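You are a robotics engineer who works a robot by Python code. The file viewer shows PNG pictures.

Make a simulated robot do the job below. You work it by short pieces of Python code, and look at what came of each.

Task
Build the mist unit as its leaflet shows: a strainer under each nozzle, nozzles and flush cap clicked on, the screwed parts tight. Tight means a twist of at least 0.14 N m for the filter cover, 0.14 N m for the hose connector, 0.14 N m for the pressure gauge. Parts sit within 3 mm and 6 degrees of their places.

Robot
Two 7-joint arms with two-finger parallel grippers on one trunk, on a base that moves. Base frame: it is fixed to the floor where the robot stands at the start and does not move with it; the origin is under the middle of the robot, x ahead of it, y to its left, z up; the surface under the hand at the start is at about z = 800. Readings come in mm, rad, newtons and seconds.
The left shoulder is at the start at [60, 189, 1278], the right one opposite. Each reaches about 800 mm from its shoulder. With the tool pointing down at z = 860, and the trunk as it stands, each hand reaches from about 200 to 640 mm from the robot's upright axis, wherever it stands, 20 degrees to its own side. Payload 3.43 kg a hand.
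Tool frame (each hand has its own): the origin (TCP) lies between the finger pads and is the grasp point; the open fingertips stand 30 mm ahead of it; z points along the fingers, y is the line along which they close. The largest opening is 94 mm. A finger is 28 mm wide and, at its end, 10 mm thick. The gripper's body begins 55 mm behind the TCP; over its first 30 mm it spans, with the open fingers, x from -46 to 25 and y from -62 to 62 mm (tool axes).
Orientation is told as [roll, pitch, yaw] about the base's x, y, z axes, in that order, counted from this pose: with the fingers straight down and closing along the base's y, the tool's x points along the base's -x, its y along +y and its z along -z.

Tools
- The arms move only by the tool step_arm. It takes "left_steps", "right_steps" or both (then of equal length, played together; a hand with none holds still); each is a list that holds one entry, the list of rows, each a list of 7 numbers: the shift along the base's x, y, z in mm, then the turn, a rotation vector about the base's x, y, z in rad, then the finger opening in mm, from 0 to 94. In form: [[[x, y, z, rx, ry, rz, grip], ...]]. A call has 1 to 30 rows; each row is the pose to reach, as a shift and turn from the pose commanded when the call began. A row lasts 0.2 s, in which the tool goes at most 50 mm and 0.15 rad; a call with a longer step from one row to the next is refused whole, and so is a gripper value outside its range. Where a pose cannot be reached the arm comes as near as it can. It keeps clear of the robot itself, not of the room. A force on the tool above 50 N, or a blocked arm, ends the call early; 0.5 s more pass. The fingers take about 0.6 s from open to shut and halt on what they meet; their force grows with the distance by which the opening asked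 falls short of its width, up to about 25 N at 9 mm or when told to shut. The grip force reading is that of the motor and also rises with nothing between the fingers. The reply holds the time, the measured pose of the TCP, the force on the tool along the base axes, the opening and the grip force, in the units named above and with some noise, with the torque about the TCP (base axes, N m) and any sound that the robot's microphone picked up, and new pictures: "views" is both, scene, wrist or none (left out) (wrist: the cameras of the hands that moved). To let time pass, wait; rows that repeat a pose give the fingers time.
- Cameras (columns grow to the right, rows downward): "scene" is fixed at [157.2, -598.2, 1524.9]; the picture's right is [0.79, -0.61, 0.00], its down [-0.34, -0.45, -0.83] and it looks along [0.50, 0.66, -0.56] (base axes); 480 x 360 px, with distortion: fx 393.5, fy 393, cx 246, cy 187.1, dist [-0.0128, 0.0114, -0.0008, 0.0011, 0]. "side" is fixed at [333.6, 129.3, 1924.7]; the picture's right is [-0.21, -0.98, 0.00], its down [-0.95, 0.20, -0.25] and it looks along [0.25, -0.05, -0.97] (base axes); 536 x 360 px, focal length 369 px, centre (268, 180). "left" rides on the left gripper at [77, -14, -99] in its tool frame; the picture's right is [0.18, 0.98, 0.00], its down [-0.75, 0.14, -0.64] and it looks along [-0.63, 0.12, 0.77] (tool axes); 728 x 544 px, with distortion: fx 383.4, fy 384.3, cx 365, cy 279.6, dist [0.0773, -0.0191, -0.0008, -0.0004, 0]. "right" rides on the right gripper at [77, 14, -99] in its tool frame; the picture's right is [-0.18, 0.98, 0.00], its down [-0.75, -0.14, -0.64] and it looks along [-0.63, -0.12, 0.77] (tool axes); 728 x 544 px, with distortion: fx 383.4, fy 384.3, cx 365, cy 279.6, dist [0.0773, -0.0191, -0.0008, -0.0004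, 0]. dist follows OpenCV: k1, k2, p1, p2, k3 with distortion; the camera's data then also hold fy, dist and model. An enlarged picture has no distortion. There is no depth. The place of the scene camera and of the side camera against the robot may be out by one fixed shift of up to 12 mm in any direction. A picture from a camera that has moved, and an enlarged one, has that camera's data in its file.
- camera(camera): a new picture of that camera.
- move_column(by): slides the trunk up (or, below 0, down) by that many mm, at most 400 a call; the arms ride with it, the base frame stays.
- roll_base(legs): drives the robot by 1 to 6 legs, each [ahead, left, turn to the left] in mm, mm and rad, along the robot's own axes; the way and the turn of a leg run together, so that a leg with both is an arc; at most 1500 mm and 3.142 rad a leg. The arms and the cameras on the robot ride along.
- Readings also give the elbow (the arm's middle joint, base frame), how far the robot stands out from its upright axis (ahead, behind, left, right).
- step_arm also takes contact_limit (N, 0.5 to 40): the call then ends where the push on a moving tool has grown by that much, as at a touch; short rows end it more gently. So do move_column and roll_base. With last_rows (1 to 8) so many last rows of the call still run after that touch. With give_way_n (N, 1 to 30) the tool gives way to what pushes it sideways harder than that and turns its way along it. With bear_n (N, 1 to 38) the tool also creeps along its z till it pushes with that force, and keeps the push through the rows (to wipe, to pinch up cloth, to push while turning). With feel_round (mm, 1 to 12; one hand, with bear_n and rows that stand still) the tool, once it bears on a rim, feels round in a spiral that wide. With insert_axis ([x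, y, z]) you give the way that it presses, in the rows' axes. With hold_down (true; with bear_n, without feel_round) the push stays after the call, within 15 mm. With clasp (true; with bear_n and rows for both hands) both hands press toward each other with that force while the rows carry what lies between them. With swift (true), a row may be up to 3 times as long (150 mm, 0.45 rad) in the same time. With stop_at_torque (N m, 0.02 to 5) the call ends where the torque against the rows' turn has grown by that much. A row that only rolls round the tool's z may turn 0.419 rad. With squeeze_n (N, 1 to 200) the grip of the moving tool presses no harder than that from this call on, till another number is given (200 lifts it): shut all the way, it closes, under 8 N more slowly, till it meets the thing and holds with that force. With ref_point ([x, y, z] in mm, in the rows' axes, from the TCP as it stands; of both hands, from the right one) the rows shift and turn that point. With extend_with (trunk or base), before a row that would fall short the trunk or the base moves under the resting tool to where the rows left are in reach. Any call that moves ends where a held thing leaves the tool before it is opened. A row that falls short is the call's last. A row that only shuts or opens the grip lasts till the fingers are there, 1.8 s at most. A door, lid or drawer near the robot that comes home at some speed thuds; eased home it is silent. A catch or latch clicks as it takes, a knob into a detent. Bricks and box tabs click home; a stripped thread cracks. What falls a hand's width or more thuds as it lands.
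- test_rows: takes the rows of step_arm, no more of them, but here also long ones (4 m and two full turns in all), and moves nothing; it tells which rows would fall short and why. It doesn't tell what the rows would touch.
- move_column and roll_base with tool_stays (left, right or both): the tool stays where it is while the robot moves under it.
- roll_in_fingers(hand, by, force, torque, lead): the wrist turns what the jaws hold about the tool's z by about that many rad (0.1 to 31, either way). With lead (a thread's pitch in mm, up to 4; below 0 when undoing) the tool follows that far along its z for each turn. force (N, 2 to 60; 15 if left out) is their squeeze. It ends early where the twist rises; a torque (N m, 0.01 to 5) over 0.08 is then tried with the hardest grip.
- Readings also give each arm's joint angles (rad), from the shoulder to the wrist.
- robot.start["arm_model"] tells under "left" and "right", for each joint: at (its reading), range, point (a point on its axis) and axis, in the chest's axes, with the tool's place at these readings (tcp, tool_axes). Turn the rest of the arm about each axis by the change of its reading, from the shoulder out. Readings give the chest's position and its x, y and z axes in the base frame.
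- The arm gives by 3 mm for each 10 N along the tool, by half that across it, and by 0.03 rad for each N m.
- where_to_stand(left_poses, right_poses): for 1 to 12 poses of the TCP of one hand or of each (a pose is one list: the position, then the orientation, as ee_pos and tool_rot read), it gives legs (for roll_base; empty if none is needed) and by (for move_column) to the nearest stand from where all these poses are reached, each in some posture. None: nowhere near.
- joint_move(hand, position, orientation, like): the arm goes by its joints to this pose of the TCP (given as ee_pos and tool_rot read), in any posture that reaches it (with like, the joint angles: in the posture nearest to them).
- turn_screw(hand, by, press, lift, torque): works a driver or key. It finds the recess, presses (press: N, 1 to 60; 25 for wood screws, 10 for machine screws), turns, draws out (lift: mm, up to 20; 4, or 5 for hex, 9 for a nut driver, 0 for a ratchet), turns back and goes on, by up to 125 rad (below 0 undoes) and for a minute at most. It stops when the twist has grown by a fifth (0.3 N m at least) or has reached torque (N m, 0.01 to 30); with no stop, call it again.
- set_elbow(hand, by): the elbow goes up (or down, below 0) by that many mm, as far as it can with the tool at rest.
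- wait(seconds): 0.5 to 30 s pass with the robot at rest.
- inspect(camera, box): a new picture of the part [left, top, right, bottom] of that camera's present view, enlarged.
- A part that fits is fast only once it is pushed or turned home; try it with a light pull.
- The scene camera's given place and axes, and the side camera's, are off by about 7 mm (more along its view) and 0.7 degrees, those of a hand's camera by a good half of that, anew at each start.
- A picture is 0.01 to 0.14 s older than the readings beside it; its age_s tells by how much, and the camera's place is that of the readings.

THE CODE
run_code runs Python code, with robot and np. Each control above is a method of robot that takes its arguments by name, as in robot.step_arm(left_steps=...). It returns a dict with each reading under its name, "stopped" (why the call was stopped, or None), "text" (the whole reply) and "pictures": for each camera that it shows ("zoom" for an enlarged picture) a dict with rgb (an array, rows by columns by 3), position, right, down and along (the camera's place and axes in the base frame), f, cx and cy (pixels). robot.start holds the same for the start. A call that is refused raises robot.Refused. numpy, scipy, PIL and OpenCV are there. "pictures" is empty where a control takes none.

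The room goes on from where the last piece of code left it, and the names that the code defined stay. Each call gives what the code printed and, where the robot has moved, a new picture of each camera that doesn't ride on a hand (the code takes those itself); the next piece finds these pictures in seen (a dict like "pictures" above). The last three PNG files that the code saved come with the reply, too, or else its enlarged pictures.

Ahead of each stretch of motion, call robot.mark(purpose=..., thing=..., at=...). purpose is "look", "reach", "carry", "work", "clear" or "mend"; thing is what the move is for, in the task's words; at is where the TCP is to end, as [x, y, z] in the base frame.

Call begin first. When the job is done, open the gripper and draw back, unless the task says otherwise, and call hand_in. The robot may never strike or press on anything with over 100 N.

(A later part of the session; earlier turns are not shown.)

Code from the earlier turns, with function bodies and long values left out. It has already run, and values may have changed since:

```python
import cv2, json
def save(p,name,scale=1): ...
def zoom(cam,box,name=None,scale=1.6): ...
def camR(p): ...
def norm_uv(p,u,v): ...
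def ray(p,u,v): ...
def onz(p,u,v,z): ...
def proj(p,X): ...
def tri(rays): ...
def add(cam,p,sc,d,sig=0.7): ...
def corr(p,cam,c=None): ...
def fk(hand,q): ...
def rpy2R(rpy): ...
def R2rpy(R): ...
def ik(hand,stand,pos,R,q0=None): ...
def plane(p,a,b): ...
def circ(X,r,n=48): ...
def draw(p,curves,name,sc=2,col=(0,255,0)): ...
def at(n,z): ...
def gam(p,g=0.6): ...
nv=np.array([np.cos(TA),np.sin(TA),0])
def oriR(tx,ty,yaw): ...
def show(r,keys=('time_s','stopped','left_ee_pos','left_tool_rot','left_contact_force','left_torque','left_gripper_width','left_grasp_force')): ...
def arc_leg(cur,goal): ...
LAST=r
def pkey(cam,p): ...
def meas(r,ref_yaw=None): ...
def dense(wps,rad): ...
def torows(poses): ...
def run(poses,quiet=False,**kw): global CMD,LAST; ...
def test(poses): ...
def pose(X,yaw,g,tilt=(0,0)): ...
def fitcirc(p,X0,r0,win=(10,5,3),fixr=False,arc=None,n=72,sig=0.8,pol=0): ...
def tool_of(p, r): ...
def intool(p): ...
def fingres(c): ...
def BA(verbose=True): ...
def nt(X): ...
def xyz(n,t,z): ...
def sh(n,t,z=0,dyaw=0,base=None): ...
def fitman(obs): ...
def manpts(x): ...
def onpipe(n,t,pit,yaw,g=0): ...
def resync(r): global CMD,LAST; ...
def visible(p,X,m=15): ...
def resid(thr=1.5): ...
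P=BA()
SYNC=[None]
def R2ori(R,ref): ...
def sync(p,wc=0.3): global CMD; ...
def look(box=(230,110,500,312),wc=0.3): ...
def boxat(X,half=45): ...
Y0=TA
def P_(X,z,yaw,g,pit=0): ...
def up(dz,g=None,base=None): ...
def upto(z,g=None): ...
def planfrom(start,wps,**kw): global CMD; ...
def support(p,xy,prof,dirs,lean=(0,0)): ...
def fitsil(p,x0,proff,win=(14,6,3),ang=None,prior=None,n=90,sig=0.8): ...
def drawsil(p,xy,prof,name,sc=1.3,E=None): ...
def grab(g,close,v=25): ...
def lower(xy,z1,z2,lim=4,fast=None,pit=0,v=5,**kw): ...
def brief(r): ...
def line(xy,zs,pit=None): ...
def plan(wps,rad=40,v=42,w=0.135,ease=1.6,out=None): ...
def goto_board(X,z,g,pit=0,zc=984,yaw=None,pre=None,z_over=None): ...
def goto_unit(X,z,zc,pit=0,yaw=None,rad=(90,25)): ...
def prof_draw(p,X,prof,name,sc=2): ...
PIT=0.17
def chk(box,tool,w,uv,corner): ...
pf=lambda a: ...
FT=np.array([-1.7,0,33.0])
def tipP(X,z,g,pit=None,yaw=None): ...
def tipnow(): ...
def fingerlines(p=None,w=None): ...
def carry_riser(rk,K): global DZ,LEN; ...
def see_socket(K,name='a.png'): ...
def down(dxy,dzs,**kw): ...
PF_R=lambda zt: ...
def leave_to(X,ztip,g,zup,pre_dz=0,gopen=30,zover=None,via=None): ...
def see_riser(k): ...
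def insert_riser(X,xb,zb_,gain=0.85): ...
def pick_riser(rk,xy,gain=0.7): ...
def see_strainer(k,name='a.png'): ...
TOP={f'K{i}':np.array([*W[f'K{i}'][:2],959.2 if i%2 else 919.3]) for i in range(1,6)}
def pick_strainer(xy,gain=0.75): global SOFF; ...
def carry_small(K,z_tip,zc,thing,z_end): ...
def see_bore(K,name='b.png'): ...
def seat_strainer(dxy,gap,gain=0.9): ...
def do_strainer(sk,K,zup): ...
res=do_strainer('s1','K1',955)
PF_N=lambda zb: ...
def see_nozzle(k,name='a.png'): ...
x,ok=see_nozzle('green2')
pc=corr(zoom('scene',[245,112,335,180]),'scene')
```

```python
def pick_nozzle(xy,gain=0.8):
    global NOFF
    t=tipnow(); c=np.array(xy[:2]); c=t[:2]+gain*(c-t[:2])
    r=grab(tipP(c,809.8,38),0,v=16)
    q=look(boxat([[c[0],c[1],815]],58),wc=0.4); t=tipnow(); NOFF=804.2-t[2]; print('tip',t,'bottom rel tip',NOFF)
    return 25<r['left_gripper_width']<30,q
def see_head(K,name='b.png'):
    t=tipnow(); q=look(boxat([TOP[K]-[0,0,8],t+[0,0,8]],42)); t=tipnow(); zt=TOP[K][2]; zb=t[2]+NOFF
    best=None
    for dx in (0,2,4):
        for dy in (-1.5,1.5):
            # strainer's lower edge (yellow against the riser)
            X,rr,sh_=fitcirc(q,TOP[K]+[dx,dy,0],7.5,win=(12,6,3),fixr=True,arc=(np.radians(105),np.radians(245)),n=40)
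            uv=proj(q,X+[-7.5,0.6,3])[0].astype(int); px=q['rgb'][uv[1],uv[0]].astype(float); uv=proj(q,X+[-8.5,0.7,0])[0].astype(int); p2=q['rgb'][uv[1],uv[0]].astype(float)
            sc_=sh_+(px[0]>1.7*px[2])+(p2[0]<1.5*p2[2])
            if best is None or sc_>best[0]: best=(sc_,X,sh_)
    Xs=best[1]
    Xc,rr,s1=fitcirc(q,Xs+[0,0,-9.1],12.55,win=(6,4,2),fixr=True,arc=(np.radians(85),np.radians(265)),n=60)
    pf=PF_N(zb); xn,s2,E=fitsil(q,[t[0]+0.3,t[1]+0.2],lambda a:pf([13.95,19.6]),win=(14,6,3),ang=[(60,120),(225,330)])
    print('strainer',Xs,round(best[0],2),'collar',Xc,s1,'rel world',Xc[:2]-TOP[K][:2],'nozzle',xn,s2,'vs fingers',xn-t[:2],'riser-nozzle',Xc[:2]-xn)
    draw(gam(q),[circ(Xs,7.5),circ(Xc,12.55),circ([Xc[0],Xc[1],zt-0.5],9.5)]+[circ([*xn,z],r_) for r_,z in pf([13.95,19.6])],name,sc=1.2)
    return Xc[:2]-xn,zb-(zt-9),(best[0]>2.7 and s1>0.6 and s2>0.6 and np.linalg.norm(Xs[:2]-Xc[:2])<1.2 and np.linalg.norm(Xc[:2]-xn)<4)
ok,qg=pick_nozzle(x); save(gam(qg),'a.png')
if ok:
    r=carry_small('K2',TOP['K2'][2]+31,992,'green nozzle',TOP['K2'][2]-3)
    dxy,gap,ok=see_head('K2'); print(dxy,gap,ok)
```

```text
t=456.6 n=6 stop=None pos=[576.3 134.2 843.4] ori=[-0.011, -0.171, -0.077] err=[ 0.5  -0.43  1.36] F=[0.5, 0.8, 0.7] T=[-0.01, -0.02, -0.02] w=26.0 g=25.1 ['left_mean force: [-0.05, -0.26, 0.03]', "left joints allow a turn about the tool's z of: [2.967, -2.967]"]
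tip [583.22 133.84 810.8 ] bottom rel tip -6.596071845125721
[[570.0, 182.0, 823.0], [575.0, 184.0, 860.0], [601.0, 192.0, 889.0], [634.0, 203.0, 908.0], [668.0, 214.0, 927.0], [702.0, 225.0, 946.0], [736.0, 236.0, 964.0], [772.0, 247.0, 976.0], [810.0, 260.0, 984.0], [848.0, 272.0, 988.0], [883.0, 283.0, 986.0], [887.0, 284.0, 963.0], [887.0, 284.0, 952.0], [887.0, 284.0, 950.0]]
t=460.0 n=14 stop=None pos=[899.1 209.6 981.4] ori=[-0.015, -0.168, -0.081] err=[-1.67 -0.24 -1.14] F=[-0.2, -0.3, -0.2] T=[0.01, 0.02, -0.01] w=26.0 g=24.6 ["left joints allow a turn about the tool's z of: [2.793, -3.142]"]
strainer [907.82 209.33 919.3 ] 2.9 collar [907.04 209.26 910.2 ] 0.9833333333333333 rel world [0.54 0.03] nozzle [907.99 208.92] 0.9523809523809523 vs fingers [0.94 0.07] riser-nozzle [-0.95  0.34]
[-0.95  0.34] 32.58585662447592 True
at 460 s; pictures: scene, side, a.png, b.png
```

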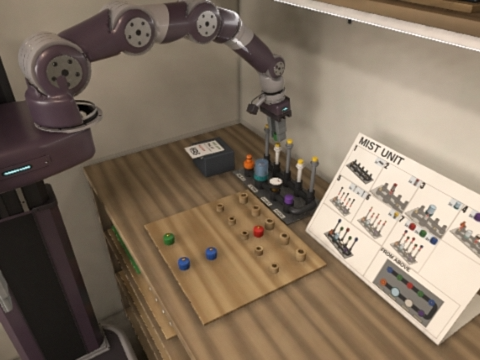

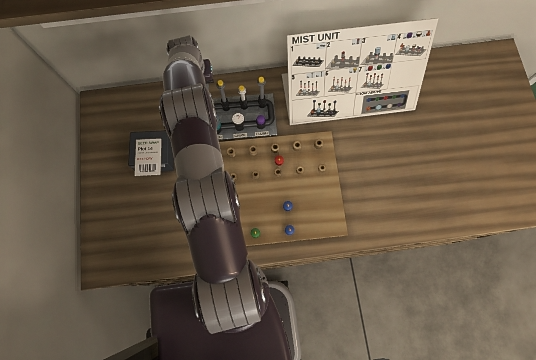

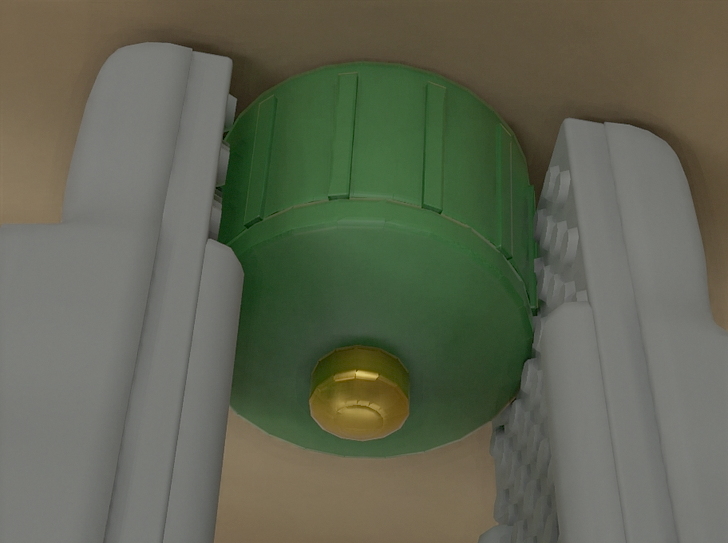

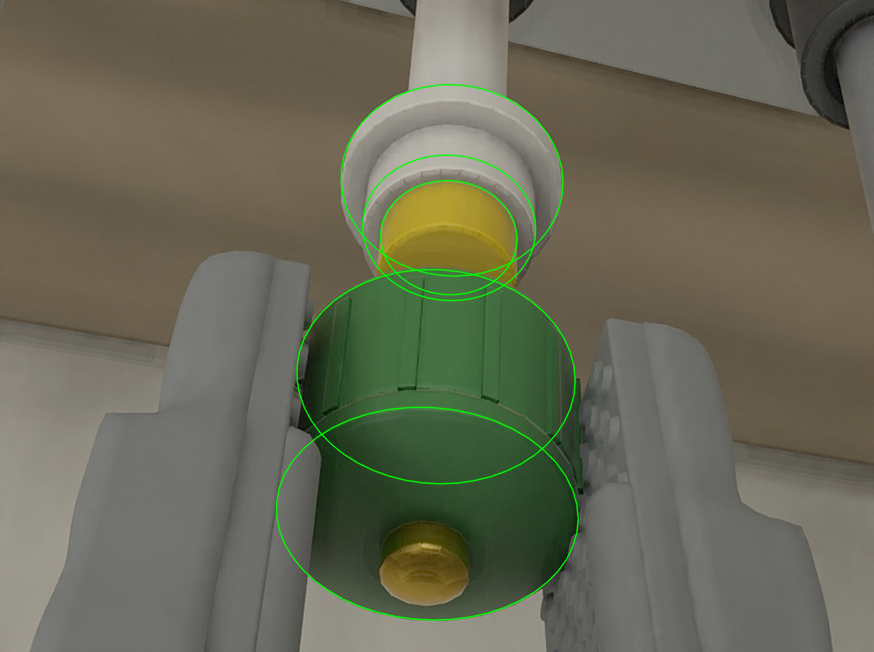

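```python
def see_head(K,name='b.png'):
    t=tipnow(); q=look(boxat([TOP[K]-[0,0,8],t+[0,0,8]],42)); t=tipnow(); zt=TOP[K][2]-0.4; zb=t[2]+NOFF
    T=np.array([TOP[K][0],TOP[K][1],zt]); best=None
    for dx in (0,2,4):
        for dy in (-1.5,1.5):
            X,rr,sh_=fitcirc(q,T+[dx,dy,-0.5],7.5,win=(12,6,3),fixr=True,arc=(np.radians(105),np.radians(245)),n=40)
            uv=proj(q,X+[-7.5,0.6,3])[0].astype(int); px=q['rgb'][uv[1],uv[0]].astype(float); uv=proj(q,X+[-8.5,0.7,0])[0].astype(int); p2=q['rgb'][uv[1],uv[0]].astype(float)
            sc_=sh_+(px[0]>1.7*px[2])+(p2[0]<1.5*p2[2])
            if best is None or sc_>best[0]: best=(sc_,X,sh_)
    Xs=best[1]
    Xc,rr,s1=fitcirc(q,[Xs[0],Xs[1],zt-9.1],12.5,win=(4,3,2),fixr=True,arc=(np.radians(85),np.radians(265)),n=60)
    Xr,rr,s3=fitcirc(q,[Xs[0],Xs[1],zt-9.1],9.5,win=(4,3,2),fixr=True,arc=(np.radians(105),np.radians(245)),n=60)
    pf=PF_N(zb); xn,s2,E=fitsil(q,[t[0]+0.3,t[1]+0.2],lambda a:pf([13.95,19.6]),win=(14,6,3),ang=[(60,120),(225,330)])
    xr=np.median([Xs[:2],Xc[:2],Xr[:2]],0)
    print('strainer',Xs,round(best[0],2),'collar',Xc,round(s1,2),'ring',Xr,round(s3,2),'rel world',xr-TOP[K][:2],'nozzle',xn,round(s2,2),'vs fingers',xn-t[:2],'riser-nozzle',xr-xn)
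    draw(gam(q),[circ(Xs,7.5),circ([*xr,zt-9.1],12.5),circ([*xr,zt-0.5],9.5)]+[circ([*xn,z],r_) for r_,z in pf([13.95,19.6])],name,sc=1.2)
    return xr-xn,zb-(zt-9),(best[0]>2.7 and s2>0.6 and np.linalg.norm(Xs[:2]-xr)<1.0 and np.linalg.norm(xr-xn)<4)
dxy,gap,ok=see_head('K2'); print(dxy,gap,ok)
def lower_nozzle(dxy,gap,gain=0.9):
    r=down(gain*np.array(dxy),[4,9,gap-19,gap-15,gap-11,gap-8,gap-5.5,gap-3,gap-1,gap+1,gap+3,gap+5],contact_limit=5)
    lo=tipnow()[2]+NOFF-(zt_-9.4); print('above seat',lo); return lo
zt_=TOP['K2'][2]
if ok:
    robot.mark(purpose='work',thing='green nozzle',at=up(-gap)[:3].round().tolist())
    lo=lower_nozzle(dxy,gap)
    save(gam(zoom('scene',[255,138,299,171])),'c.png',2)
```

```text
strainer [908.46 209.31 918.4 ] 2.92 collar [909.25 209.37 909.8 ] 0.87 ring [909.08 209.34 909.8 ] 1.0 rel world [2.57 0.1 ] nozzle [907.99 208.95] 0.93 vs fingers [0.94 0.09] riser-nozzle [1.08 0.39]
[1.08 0.39] 32.9858566244759 True
t=462.5 n=12 stop=stopped in row 10 (left hand): the force on the tool changed by as much as was asked; the commanded pose now lies on the row's line, as far along as the tool got pos=[901.2 210.2 952.6] ori=[-0.015, -0.168, -0.081] err=[0.39 0.36 8.86] F=[-0.1, 0.6, -0.3] T=[-0.01, 0.01, 0.0] w=26.0 g=24.5 ["left joints allow a turn about the tool's z of: [2.793, -3.142]", "stopped in row 10 (left hand): the force on the tool changed by as much as was asked; the commanded pose now lies on the row's line, as far along as the tool got"]
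above seat 3.8600147131325
at 463 s; pictures: scene, side, b.png, c.png
```

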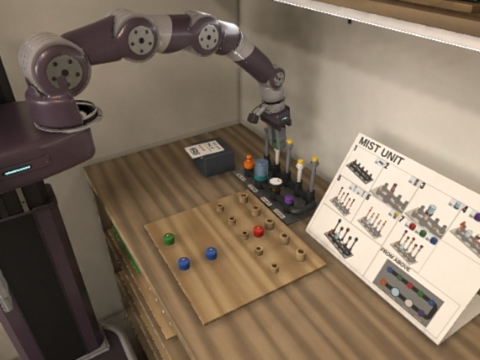

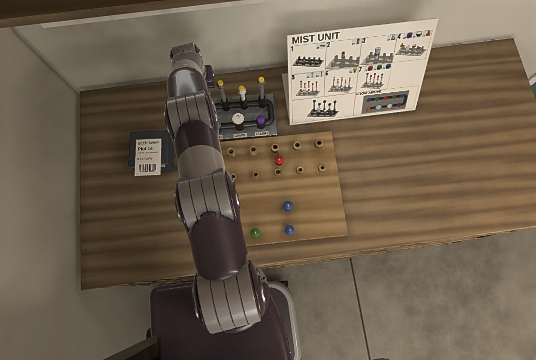

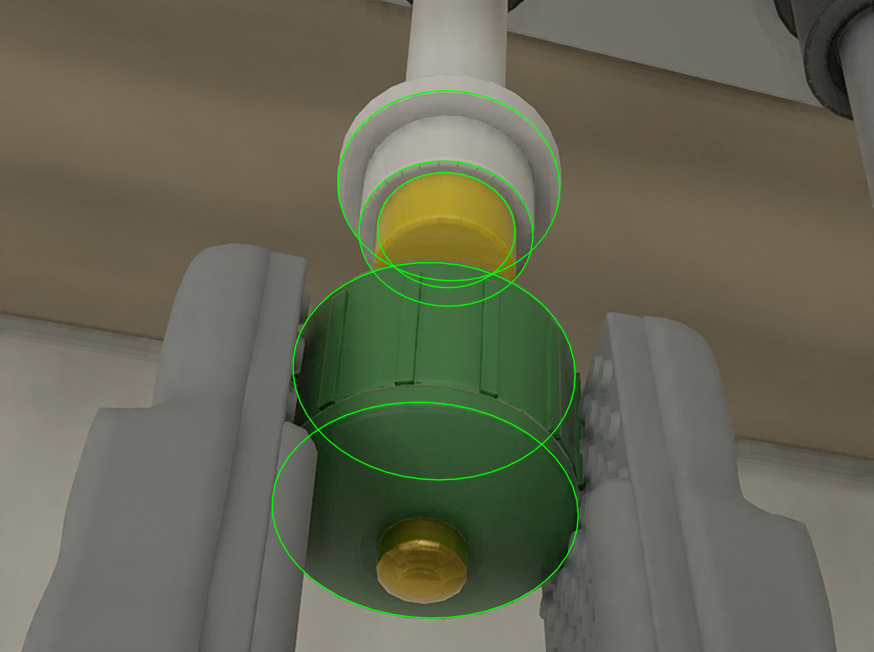

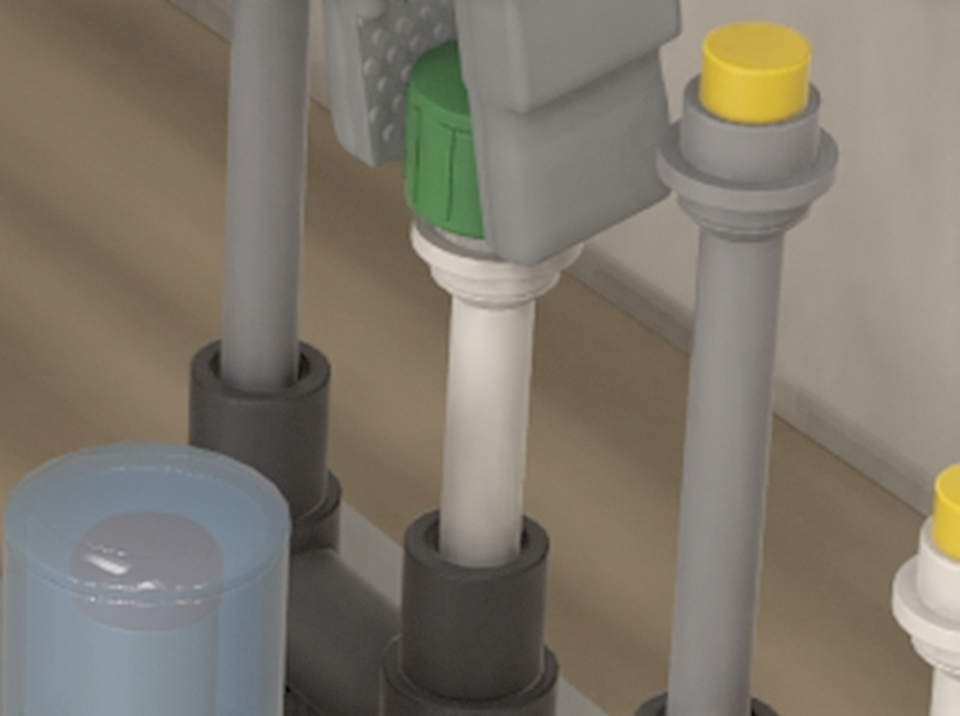

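```python
r=down([0,0],[2.5,5,7.5,10,11.5,11.5,11.5]); zs_=r['left_ee_pos'][2]
pa=corr(zoom('scene',[255,138,299,171]),'scene'); save(gam(pa),'a.png',2)
```

```text
t=464.0 n=7 stop=None pos=[902.7 210.2 947.6] ori=[-0.017, -0.174, -0.079] err=[1.5 0.  6.5] F=[-1.7, 0.4, 12.2] T=[-0.01, 0.08, 0.01] w=26.0 g=25.1 ['left_mean force: [-0.83, 0.09, 11.65]', "left joints allow a turn about the tool's z of: [2.793, -3.142]", 'heard: snap']
at 464 s; pictures: scene, side, a.png
```

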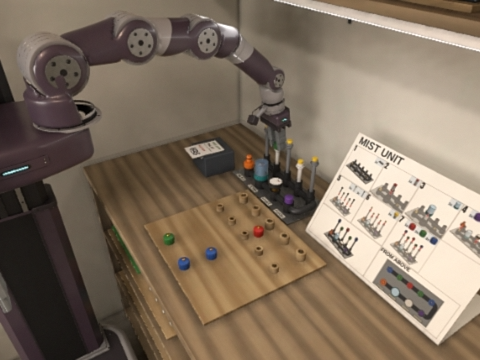

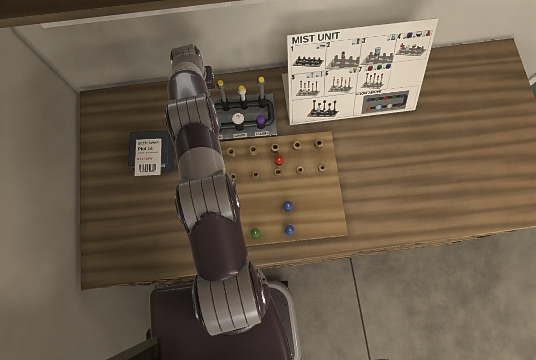

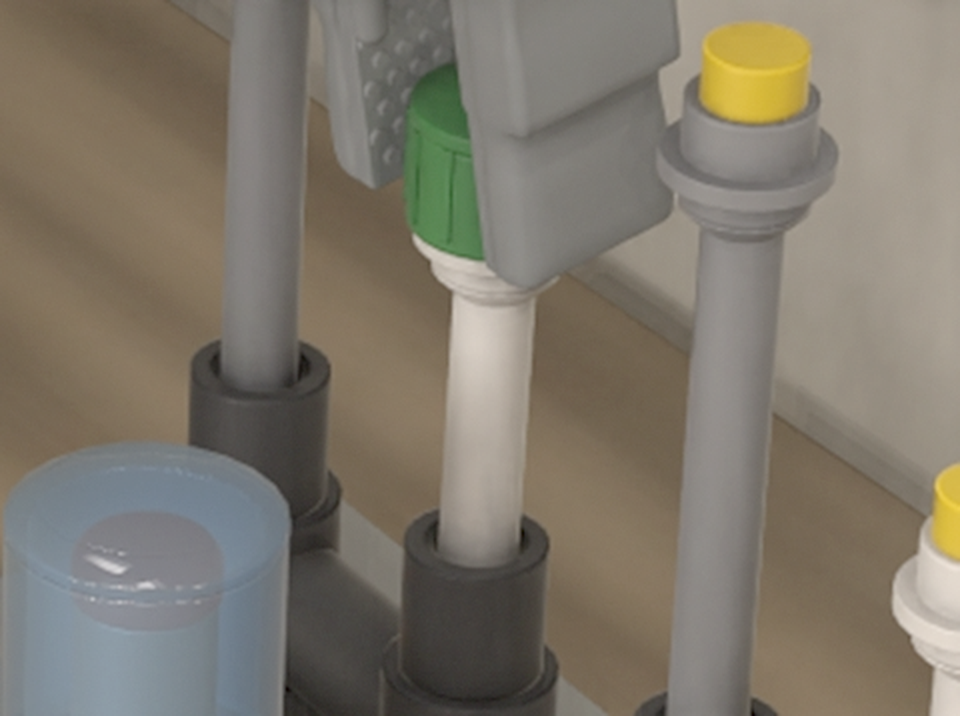

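```python
r=down([0,0],[-3.5,-7,-9.5,-9.5]); print('rose',r['left_ee_pos'][2]-zs_)
pb=corr(zoom('scene',[255,138,299,171]),'scene'); save(gam(pb),'a.png',2)
def riser_rise(pa,pb,K):
    """how far the riser's underside cone moved up between two like pictures (mm)"""
    c=TOP[K]-[0,0,17]; uv=proj(pa,c)[0]; mmpp=1/abs(proj(pa,c+[0,0,1])[0][1]-uv[1]); h=int(5/mmpp); w=int(13/mmpp)
    A=np.array(pa['rgb'],np.float32).mean(2); B=np.array(pb['rgb'],np.float32).mean(2); u,v=int(uv[0]),int(uv[1])+int(2/mmpp)
    T=A[v-h:v+h,u-w:u+2]; m=int(6/mmpp); S=B[v-h-m:v+h+m,u-w-4:u+6]
    cc=cv2.matchTemplate(S,T,cv2.TM_CCOEFF_NORMED); j=np.unravel_index(cc.argmax(),cc.shape); return round((m-j[0])*mmpp,1),round(float(cc.max()),2)
print(riser_rise(pa,pb,'K2'))
```

```text
t=465.0 n=4 stop=None pos=[901.5 211.  951.7] ori=[-0.016, -0.171, -0.08] err=[0.3 0.8 1.1] F=[-0.2, 0.5, -1.0] T=[0.02, 0.0, -0.03] w=26.0 g=25.3 ["left joints allow a turn about the tool's z of: [2.793, -3.142]"]
rose 4.100000000000023
(np.float64(2.7), 0.99)
at 465 s; pictures: scene, side, a.png
```

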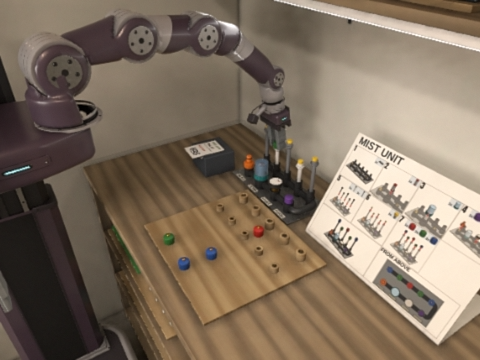

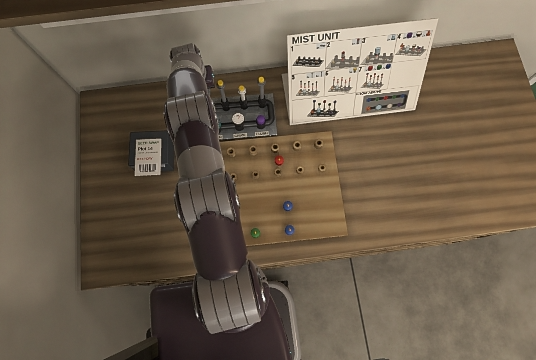

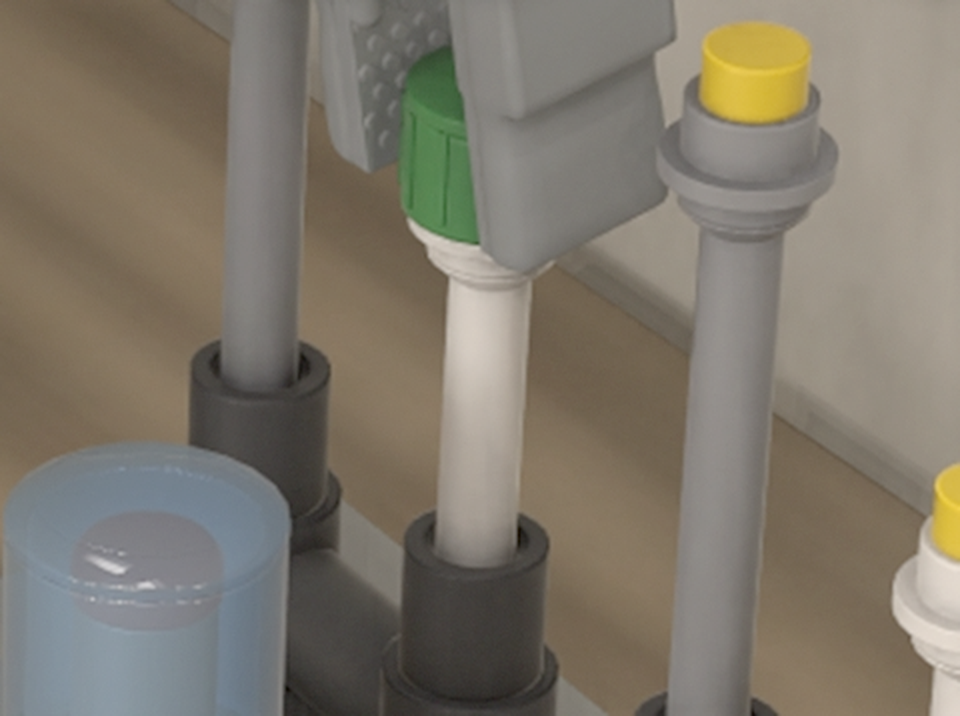

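```python
def leave_to(X,ztip,g,zup,pre_dz=0,gopen=30,zover=None,via=None):
    pre=[]
    if pre_dz: pre+= [up(pre_dz*0.7),up(pre_dz)]
    o=up(pre_dz,gopen); pre.append(o); t0=o[:3]+oriR(*o[3:6])@FT
    a_=tipP(t0,zup,gopen); zo=ztip+32 if zover is None else zover
    wp=[a_]+([] if via is None else [tipP(v,v[2],g) for v in via])+[tipP(X,zo,g),tipP(X,ztip,g)]
    ps=np.vstack([pre,planfrom(o,wp,rad=[14]+[45]*(len(wp)-3)+[18],out=3.4)])
    print([nt(p[:3]+oriR(*p[3:6])@FT).round().tolist() for p in ps])
    return run(ps)
SBOX={'K1':[246,118,290,151],'K2':[255,138,299,171],'K3':[268,132,312,165],'K4':[278,154,322,187],'K5':[293,150,337,183]}
def fetch_nozzle(nk,K,name,Kprev):
    robot.mark(purpose='reach',thing=name,at=tipP(P[nk],810,40)[:3].round().tolist())
    zup=TOP[Kprev][2]+42; via=[TOP[Kprev]-70*nv+[0,0,38]] if TOP[Kprev][2]<940 else None
    leave_to(P[nk]+[2.6,0.6,0],842,40,zup,pre_dz=-3.6,gopen=38,zover=885,via=via)
    x,ok=see_nozzle(nk,'a.png')
    if not ok: return False,'see'
    ok,qg=pick_nozzle(x)
    if not ok: save(gam(qg),'b.png'); return False,'grip'
    carry_small(K,TOP[K][2]+31,1006 if TOP[K][2]>940 else 994,name,TOP[K][2]-3)
    dxy,gap,ok=see_head(K,'b.png')
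    return ok,(dxy,gap)
def click_nozzle(K,name,dxy,gap):
    global zt_
    zt_=TOP[K][2]
    robot.mark(purpose='work',thing=name,at=up(-gap)[:3].round().tolist())
    lo=lower_nozzle(dxy,gap)
    if not 1.5<lo<6.5: save(gam(zoom('scene',SBOX[K])),'c.png',2); return 'caught',lo
    r=down([0,0],[2.5,5,7.5,10,12,12,12]); zs_=r['left_ee_pos'][2]; snap='snap' in r['text']
    pa=corr(zoom('scene',SBOX[K]),'scene')
    if not snap: save(gam(pa),'c.png',2); return 'no snap',lo
    f=r['left_contact_force'][2]; u=max(5,f/1.85)+3
    r=down([0,0],[-u*0.37,-u*0.74,-u,-u])
    pb=corr(zoom('scene',SBOX[K]),'scene'); save(gam(pb),'c.png',2)
    return 'snap',r['left_ee_pos'][2]-zs_,riser_rise(pa,pb,K)
ok,info=fetch_nozzle('green1','K4','green nozzle','K2'); print(ok,info)
if ok: print(click_nozzle('K4','green nozzle',*info))
```

```text
[[888.0, 285.0, 916.0], [888.0, 285.0, 915.0], [888.0, 285.0, 915.0], [888.0, 285.0, 927.0], [879.0, 285.0, 960.0], [839.0, 284.0, 958.0], [800.0, 279.0, 953.0], [762.0, 268.0, 946.0], [724.0, 257.0, 939.0], [686.0, 246.0, 931.0], [649.0, 235.0, 923.0], [611.0, 224.0, 916.0], [574.0, 213.0, 908.0], [536.0, 202.0, 901.0], [498.0, 191.0, 893.0], [463.0, 180.0, 880.0], [459.0, 179.0, 856.0], [459.0, 179.0, 844.0], [459.0, 179.0, 842.0]]
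t=469.6 n=19 stop=None pos=[464.3 141.3 875.9] ori=[-0.016, -0.171, -0.089] err=[-1.17  0.58  1.66] F=[0.1, -0.6, 0.2] T=[0.01, 0.01, 0.01] w=40.3 g=0.1 ["left joints allow a turn about the tool's z of: [3.316, -2.618]"]
nozzle [473.08 139.87  13.85  19.47] 0.9666666666666667 rel world [2.97 0.36] tip [471.99 140.31 843.36]
t=471.3 n=6 stop=None pos=[465.3 140.1 841.2] ori=[-0.014, -0.167, -0.088] err=[-0.33 -0.47 -0.84] F=[-1.1, 0.6, 0.5] T=[-0.02, 0.01, 0.02] w=26.0 g=24.9 ['left_mean force: [0.24, 0.06, -0.16]', "left joints allow a turn about the tool's z of: [3.316, -2.618]"]
tip [472.58 139.25 809.04] bottom rel tip -4.844962297104075
[[459.0, 178.0, 822.0], [465.0, 178.0, 859.0], [496.0, 177.0, 883.0], [534.0, 176.0, 897.0], [572.0, 175.0, 911.0], [610.0, 173.0, 926.0], [647.0, 172.0, 940.0], [685.0, 171.0, 954.0], [724.0, 170.0, 967.0], [762.0, 169.0, 978.0], [802.0, 167.0, 986.0], [842.0, 166.0, 990.0], [879.0, 165.0, 986.0], [882.0, 165.0, 963.0], [882.0, 165.0, 952.0], [882.0, 165.0, 950.0]]
t=473.8 n=16 stop=None pos=[699.9 113.9 990.1] ori=[-0.02, -0.176, -0.081] err=[-185.71   23.03    7.56] F=[0.5, 0.0, -0.1] T=[0.0, 0.01, 0.02] w=25.8 g=24.8 ["left hand out of reach, approached as far as the arm can: row 9 (row 9: the arm can't take that pose from this posture; short by 29.0 mm and 0.0 rad)", "left joints allow a turn about the tool's z of: [2.269, -5.411]"]
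Traceback (most recent call last):
  File "code88", line 36, in <module>
    ok,info=fetch_nozzle('green1','K4','green nozzle','K2'); print(ok,info)
            ~~~~~~~~~~~~^^^^^^^^^^^^^^^^^^^^^^^^^^^^^^^^^^^
  File "code88", line 21, in fetch_nozzle
    dxy,gap,ok=see_head(K,'b.png')
               ~~~~~~~~^^^^^^^^^^^
  File "code85", line 8, in see_head
    uv=proj(q,X+[-7.5,0.6,3])[0].astype(int); px=q['rgb'][uv[1],uv[0]].astype(float); uv=proj(q,X+[-8.5,0.7,0])[0].astype(int); p2=q['rgb'][uv[1],uv[0]].astype(float)
                                                 ~~~~~~~~^^^^^^^^^^^^^
IndexError: index 665 is out of bounds for axis 0 with size 543
at 474 s; pictures: scene, side, a.png
```

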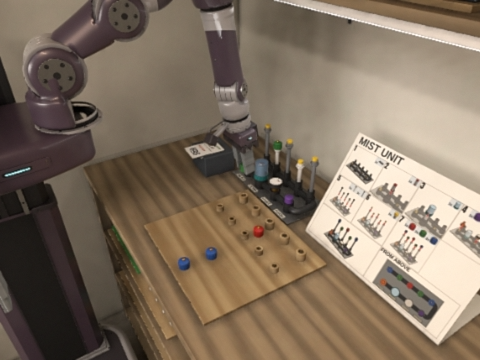

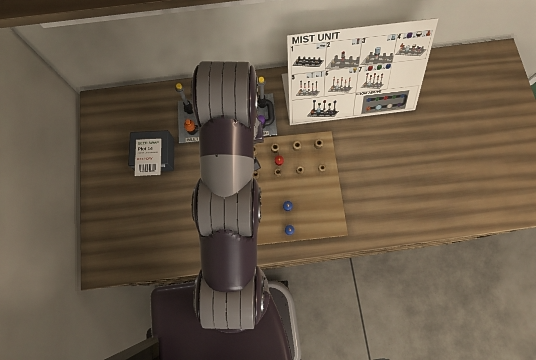

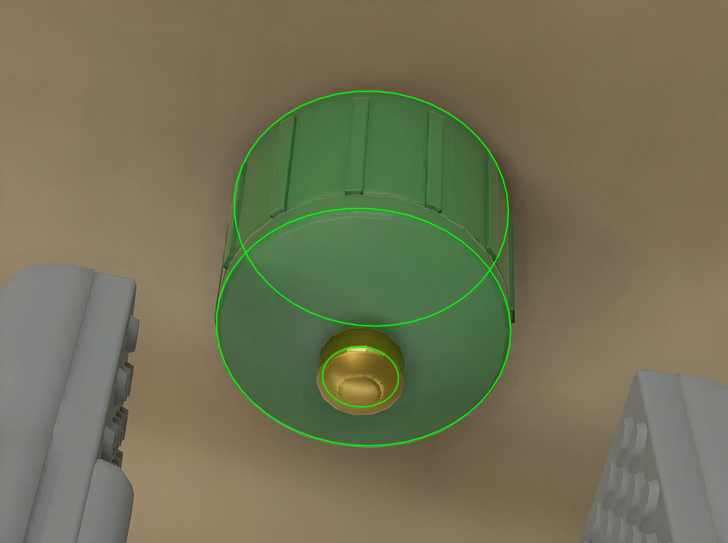

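```python
print(LAST['text'])
m=meas(LAST,Y0); CMD=m.copy(); CMD[6]=0; SYNC[0]=None
q=look((230,110,500,312),wc=0); save(gam(q),'a.png'); print(CMD,nt(tipnow()))
K='K4'; tgt=TOP[K]+[1.5,0,0]
ps=plan([tipP(tgt,994,0),tipP(tgt,TOP[K][2]+31,0)],rad=20,out=3.6); test(ps)
```

```text
time_s: 473.8
left_ee_pos: [699.9, 113.9, 990.1]
left_tool_rot: [-0.006, -0.177, -0.08]
left_contact_force: [0.5, 0.0, -0.1]
left_torque: [0.0, 0.01, 0.02]
left_gripper_width: 25.8
left_grasp_force: 24.8
left_joint angles: [1.429, 1.0, -0.15, 2.131, 0.792, -0.024, -0.649]
left_elbow: [588.9, 136.5, 1454.2]
left hand out of reach, approached as far as the arm can: row 9 (row 9: the arm can't take that pose from this posture; short by 29.0 mm and 0.0 rad)
right_ee_pos: [54.6, -67.0, 1065.0]
right_tool_rot: [-0.002, 0.002, -1.656]
right_contact_force: [-0.2, -0.6, 0.3]
right_torque: [-0.03, 0.0, -0.03]
right_gripper_width: 94.1
right_grasp_force: 0.2
right_joint angles: [-0.443, 0.269, 0.66, 1.859, 0.002, 0.356, 0.442]
right_elbow: [9.8, 53.8, 1512.3]
left joints allow a turn about the tool's z of: [2.269, -5.411]
trunk travel left (down, up): [-866.0, 124.0]
robot x, y, heading: [134.1, 276.3, -1.662]
stands out: [399.0, 256.0, 611.0, 274.0]
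chest position: [137.8, 273.3, 1289.6]
chest axes: [[-0.0847, -0.9964, -0.0006], [0.9964, -0.0847, -0.0016], [0.0015, -0.0007, 1.0]]
[699.91 114.61 990.01  -0.02  -0.18  -0.08   0.  ] [695.34 172.59 957.83]
left hand would fall short: row 1, 2, 3, 4, 5, 6, 7, 8, 9 (row 1: the arm can't take that pose from this posture; short by 11.0 mm and 0.0 rad; another posture of the arm reaches the last pose; with extend_with the robot looks for a place from which the rows are in reach)
at 474 s; pictures: scene, side, a.png
```

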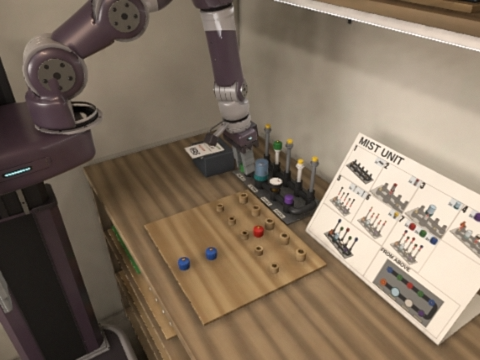

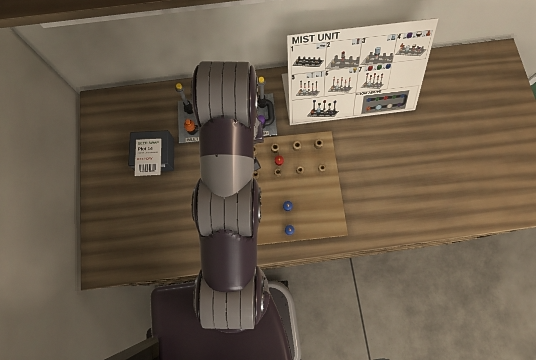

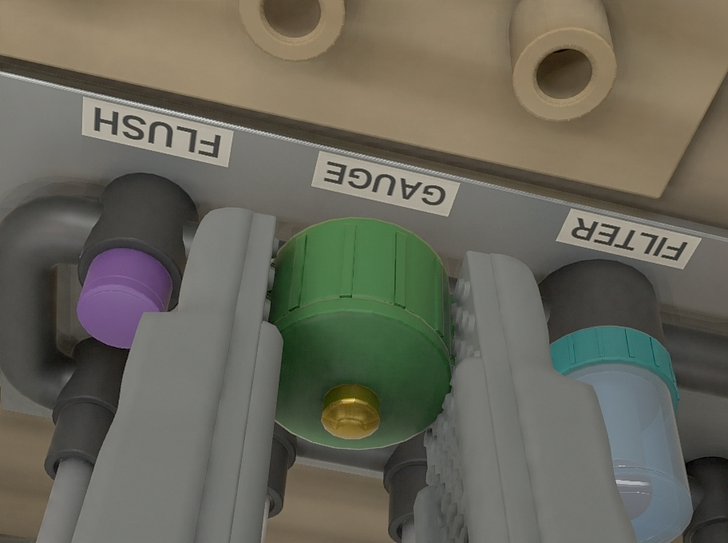

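```python
SH=np.array(LAST['chest position'])+np.array(LAST['chest axes']).T@np.array([58,188,0]); print('shoulder',nt(SH))
def inplane(X,z,g,yaw=None,pit=None,da=0):
    """fingertips at X,z with the lean in the arm's plane"""
    pit=PIT if pit is None else pit; az=np.arctan2(X[1]-SH[1],X[0]-SH[0])+da
    p=pose([X[0],X[1],z],Y0 if yaw is None else yaw,g,(pit*np.sin(az),-pit*np.cos(az))); p[:3]-=oriR(*p[3:6])@FT; return p
t0=tipnow(); u=(t0-SH)*[1,1,0]; u/=np.linalg.norm(u); print('az',np.arctan2(u[1],u[0]))
cands={}
for da in (0,-0.03,0.03,-0.08):
    a1=inplane(t0+2*u,t0[2]+2,0,da=da)
    ps=np.vstack([a1,planfrom(a1,[inplane(t0+80*u,982,0,da=da),tipP(tgt,994,0),tipP(tgt,TOP[K][2]+31,0)],rad=[40,20],out=3.6)])
    cands[da]=ps; print(da,len(ps),end=' '); test(ps)
```

```text
shoulder [ 302.39  225.68 1289.26]
az -0.2180596177573944
0 10 left hand would fall short: row 2, 3, 4, 5, 6, 7, 8, 9, 10 (row 2: the arm can't take that pose from this posture; short by 13.0 mm and 0.017 rad; another posture of the arm reaches the last pose; with extend_with the robot looks for a place from which the rows are in reach)
-0.03 10 left hand would fall short: row 2, 3, 4, 5, 6, 7, 8, 9, 10 (row 2: the arm can't take that pose from this posture; short by 13.0 mm and 0.017 rad; another posture of the arm reaches the last pose; with extend_with the robot looks for a place from which the rows are in reach)
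0.03 10 left hand would fall short: row 1, 2, 3, 4, 5, 6, 7, 8, 9, 10 (row 1: the arm can't take that pose from this posture; short by 3.0 mm and 0.017 rad; another posture of the arm reaches the last pose; with extend_with the robot looks for a place from which the rows are in reach)
-0.08 10 every row is in reach
at 474 s; pictures: scene, side
```

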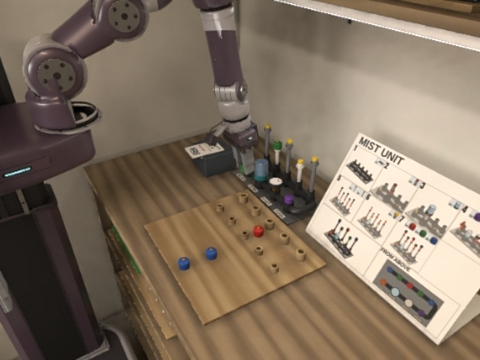

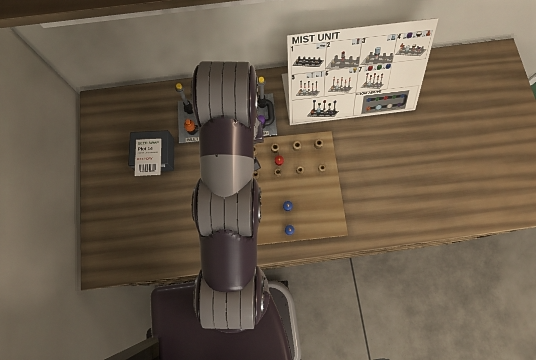

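```python
def reach_ok(ps): return 'every row' in robot.test_rows(left_steps=[torows(ps)])['text']
good=[]
for da in (-0.05,-0.065,-0.08,-0.1,-0.12,-0.15,-0.2):
    a1=inplane(t0+2*u,t0[2]+2,0,da=da)
    ps=np.vstack([a1,planfrom(a1,[inplane(t0+80*u,982,0,da=da),tipP(tgt,994,0),tipP(tgt,TOP[K][2]+31,0)],rad=[40,20],out=3.6)])
    cands[da]=ps
    if reach_ok(ps): good.append(da)
print(good)
ps=cands[good[len(good)//2]]; print([nt(p[:3]+oriR(*p[3:6])@FT).round().tolist() for p in ps])
_run=run
def run(poses,**kw):
    global CMD
    r=_run(poses,**kw)
    if 'out of reach' in r['text']:
        g=CMD[6]; CMD=meas(r,CMD[5]); CMD[6]=g; raise RuntimeError('fell short')
    return r
robot.mark(purpose='carry',thing='green nozzle',at=tipP(tgt,TOP[K][2]-3,0)[:3].round().tolist())
r=run(ps); print(r['left_joint angles'])
dxy,gap,ok=see_head('K4','b.png'); print(dxy,gap,ok)
```

```text
[-0.05, -0.065, -0.08, -0.1, -0.12, -0.15, -0.2]
[[697.0, 172.0, 960.0], [708.0, 171.0, 963.0], [741.0, 166.0, 972.0], [777.0, 163.0, 981.0], [813.0, 163.0, 986.0], [849.0, 164.0, 990.0], [881.0, 165.0, 983.0], [882.0, 165.0, 962.0], [882.0, 165.0, 952.0], [882.0, 165.0, 950.0]]
t=476.3 n=10 stop=None pos=[887.2  90.6 983. ] ori=[-0.016, -0.167, -0.087] err=[ 1.59 -0.27  0.46] F=[-0.3, 0.5, -0.2] T=[-0.01, 0.0, 0.01] w=25.8 g=24.7 ["left joints allow a turn about the tool's z of: [3.142, -2.793]"]
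[1.464, 1.473, -0.321, 1.14, -0.024, 0.681, 0.124]
strainer [892.05  91.15 918.4 ] 2.98 collar [892.72  91.05 909.8 ] 0.82 ring [892.57  90.94 909.8 ] 0.98 rel world [1.22 0.79] nozzle [893.71  90.07] 0.93 vs fingers [-0.62  0.2 ] riser-nozzle [-1.15  0.98]
[-1.15  0.98] 35.89442067254788 True
at 476 s; pictures: scene, side, b.png
```

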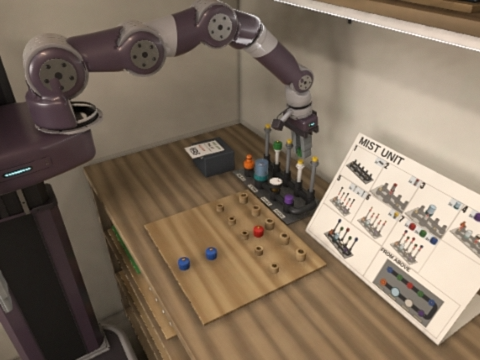

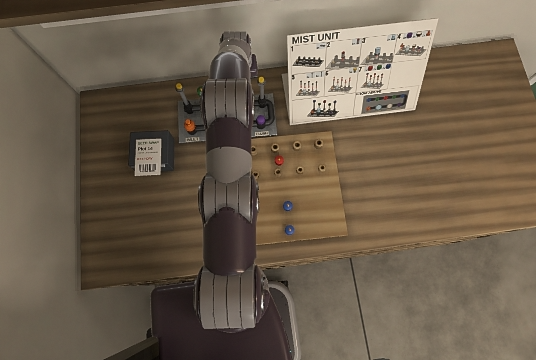

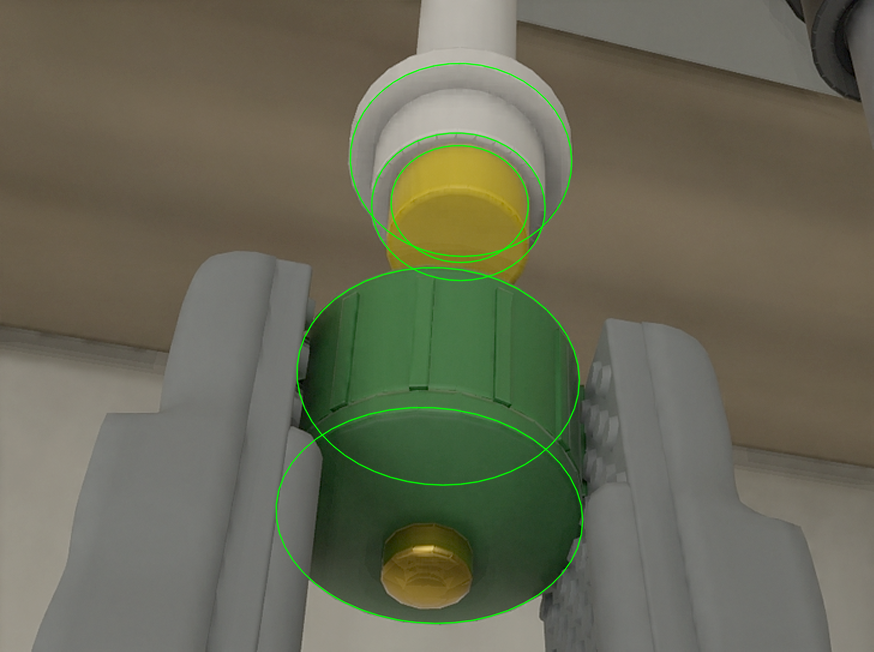

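```python
NOFF=-5.5
dxy,gap,ok=see_head('K4','b.png'); print(dxy,gap,ok,LAST['left_elbow'])
if ok: print(click_nozzle('K4','green nozzle',dxy,gap))
```

```text
strainer [892.05  91.15 918.4 ] 2.92 collar [892.72  91.06 909.8 ] 0.82 ring [892.57  90.93 909.8 ] 1.0 rel world [1.23 0.8 ] nozzle [894.31  90.14] 0.9 vs fingers [-0.02  0.27] riser-nozzle [-1.73  0.92]
[-1.73  0.92] 35.239382969651956 True [630.0, 138.3, 1341.2]
t=479.0 n=12 stop=stopped in row 10 (left hand): the force on the tool changed by as much as was asked; the commanded pose now lies on the row's line, as far along as the tool got pos=[886.7  91.1 950.2] ori=[-0.018, -0.167, -0.087] err=[ 1.14 -0.27  7.56] F=[0.1, -0.7, 0.9] T=[-0.01, -0.02, 0.0] w=25.8 g=24.9 ["left joints allow a turn about the tool's z of: [3.142, -2.793]", "stopped in row 10 (left hand): the force on the tool changed by as much as was asked; the commanded pose now lies on the row's line, as far along as the tool got"]
above seat 2.5490065543662013
t=480.4 n=7 stop=None pos=[885.9  90.7 945.9] ori=[-0.013, -0.174, -0.085] err=[-0.8 -0.4  7.7] F=[-0.2, 0.1, 12.6] T=[0.06, -0.07, 0.0] w=25.8 g=25.4 ['left_mean force: [0.51, 0.38, 12.54]', "left joints allow a turn about the tool's z of: [3.142, -2.793]", 'heard: snap']
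t=482.0 n=4 stop=None pos=[885.2  91.5 948.8] ori=[-0.011, -0.168, -0.089] err=[-1.5   0.4   0.79] F=[2.3, 0.0, -1.1] T=[0.07, -0.11, -0.02] w=25.8 g=25.0 ["left joints allow a turn about the tool's z of: [3.142, -2.793]"]
('snap', 2.8999999999999773, (np.float64(1.6), 0.98))
at 482 s; pictures: scene, side, b.png, c.png
```

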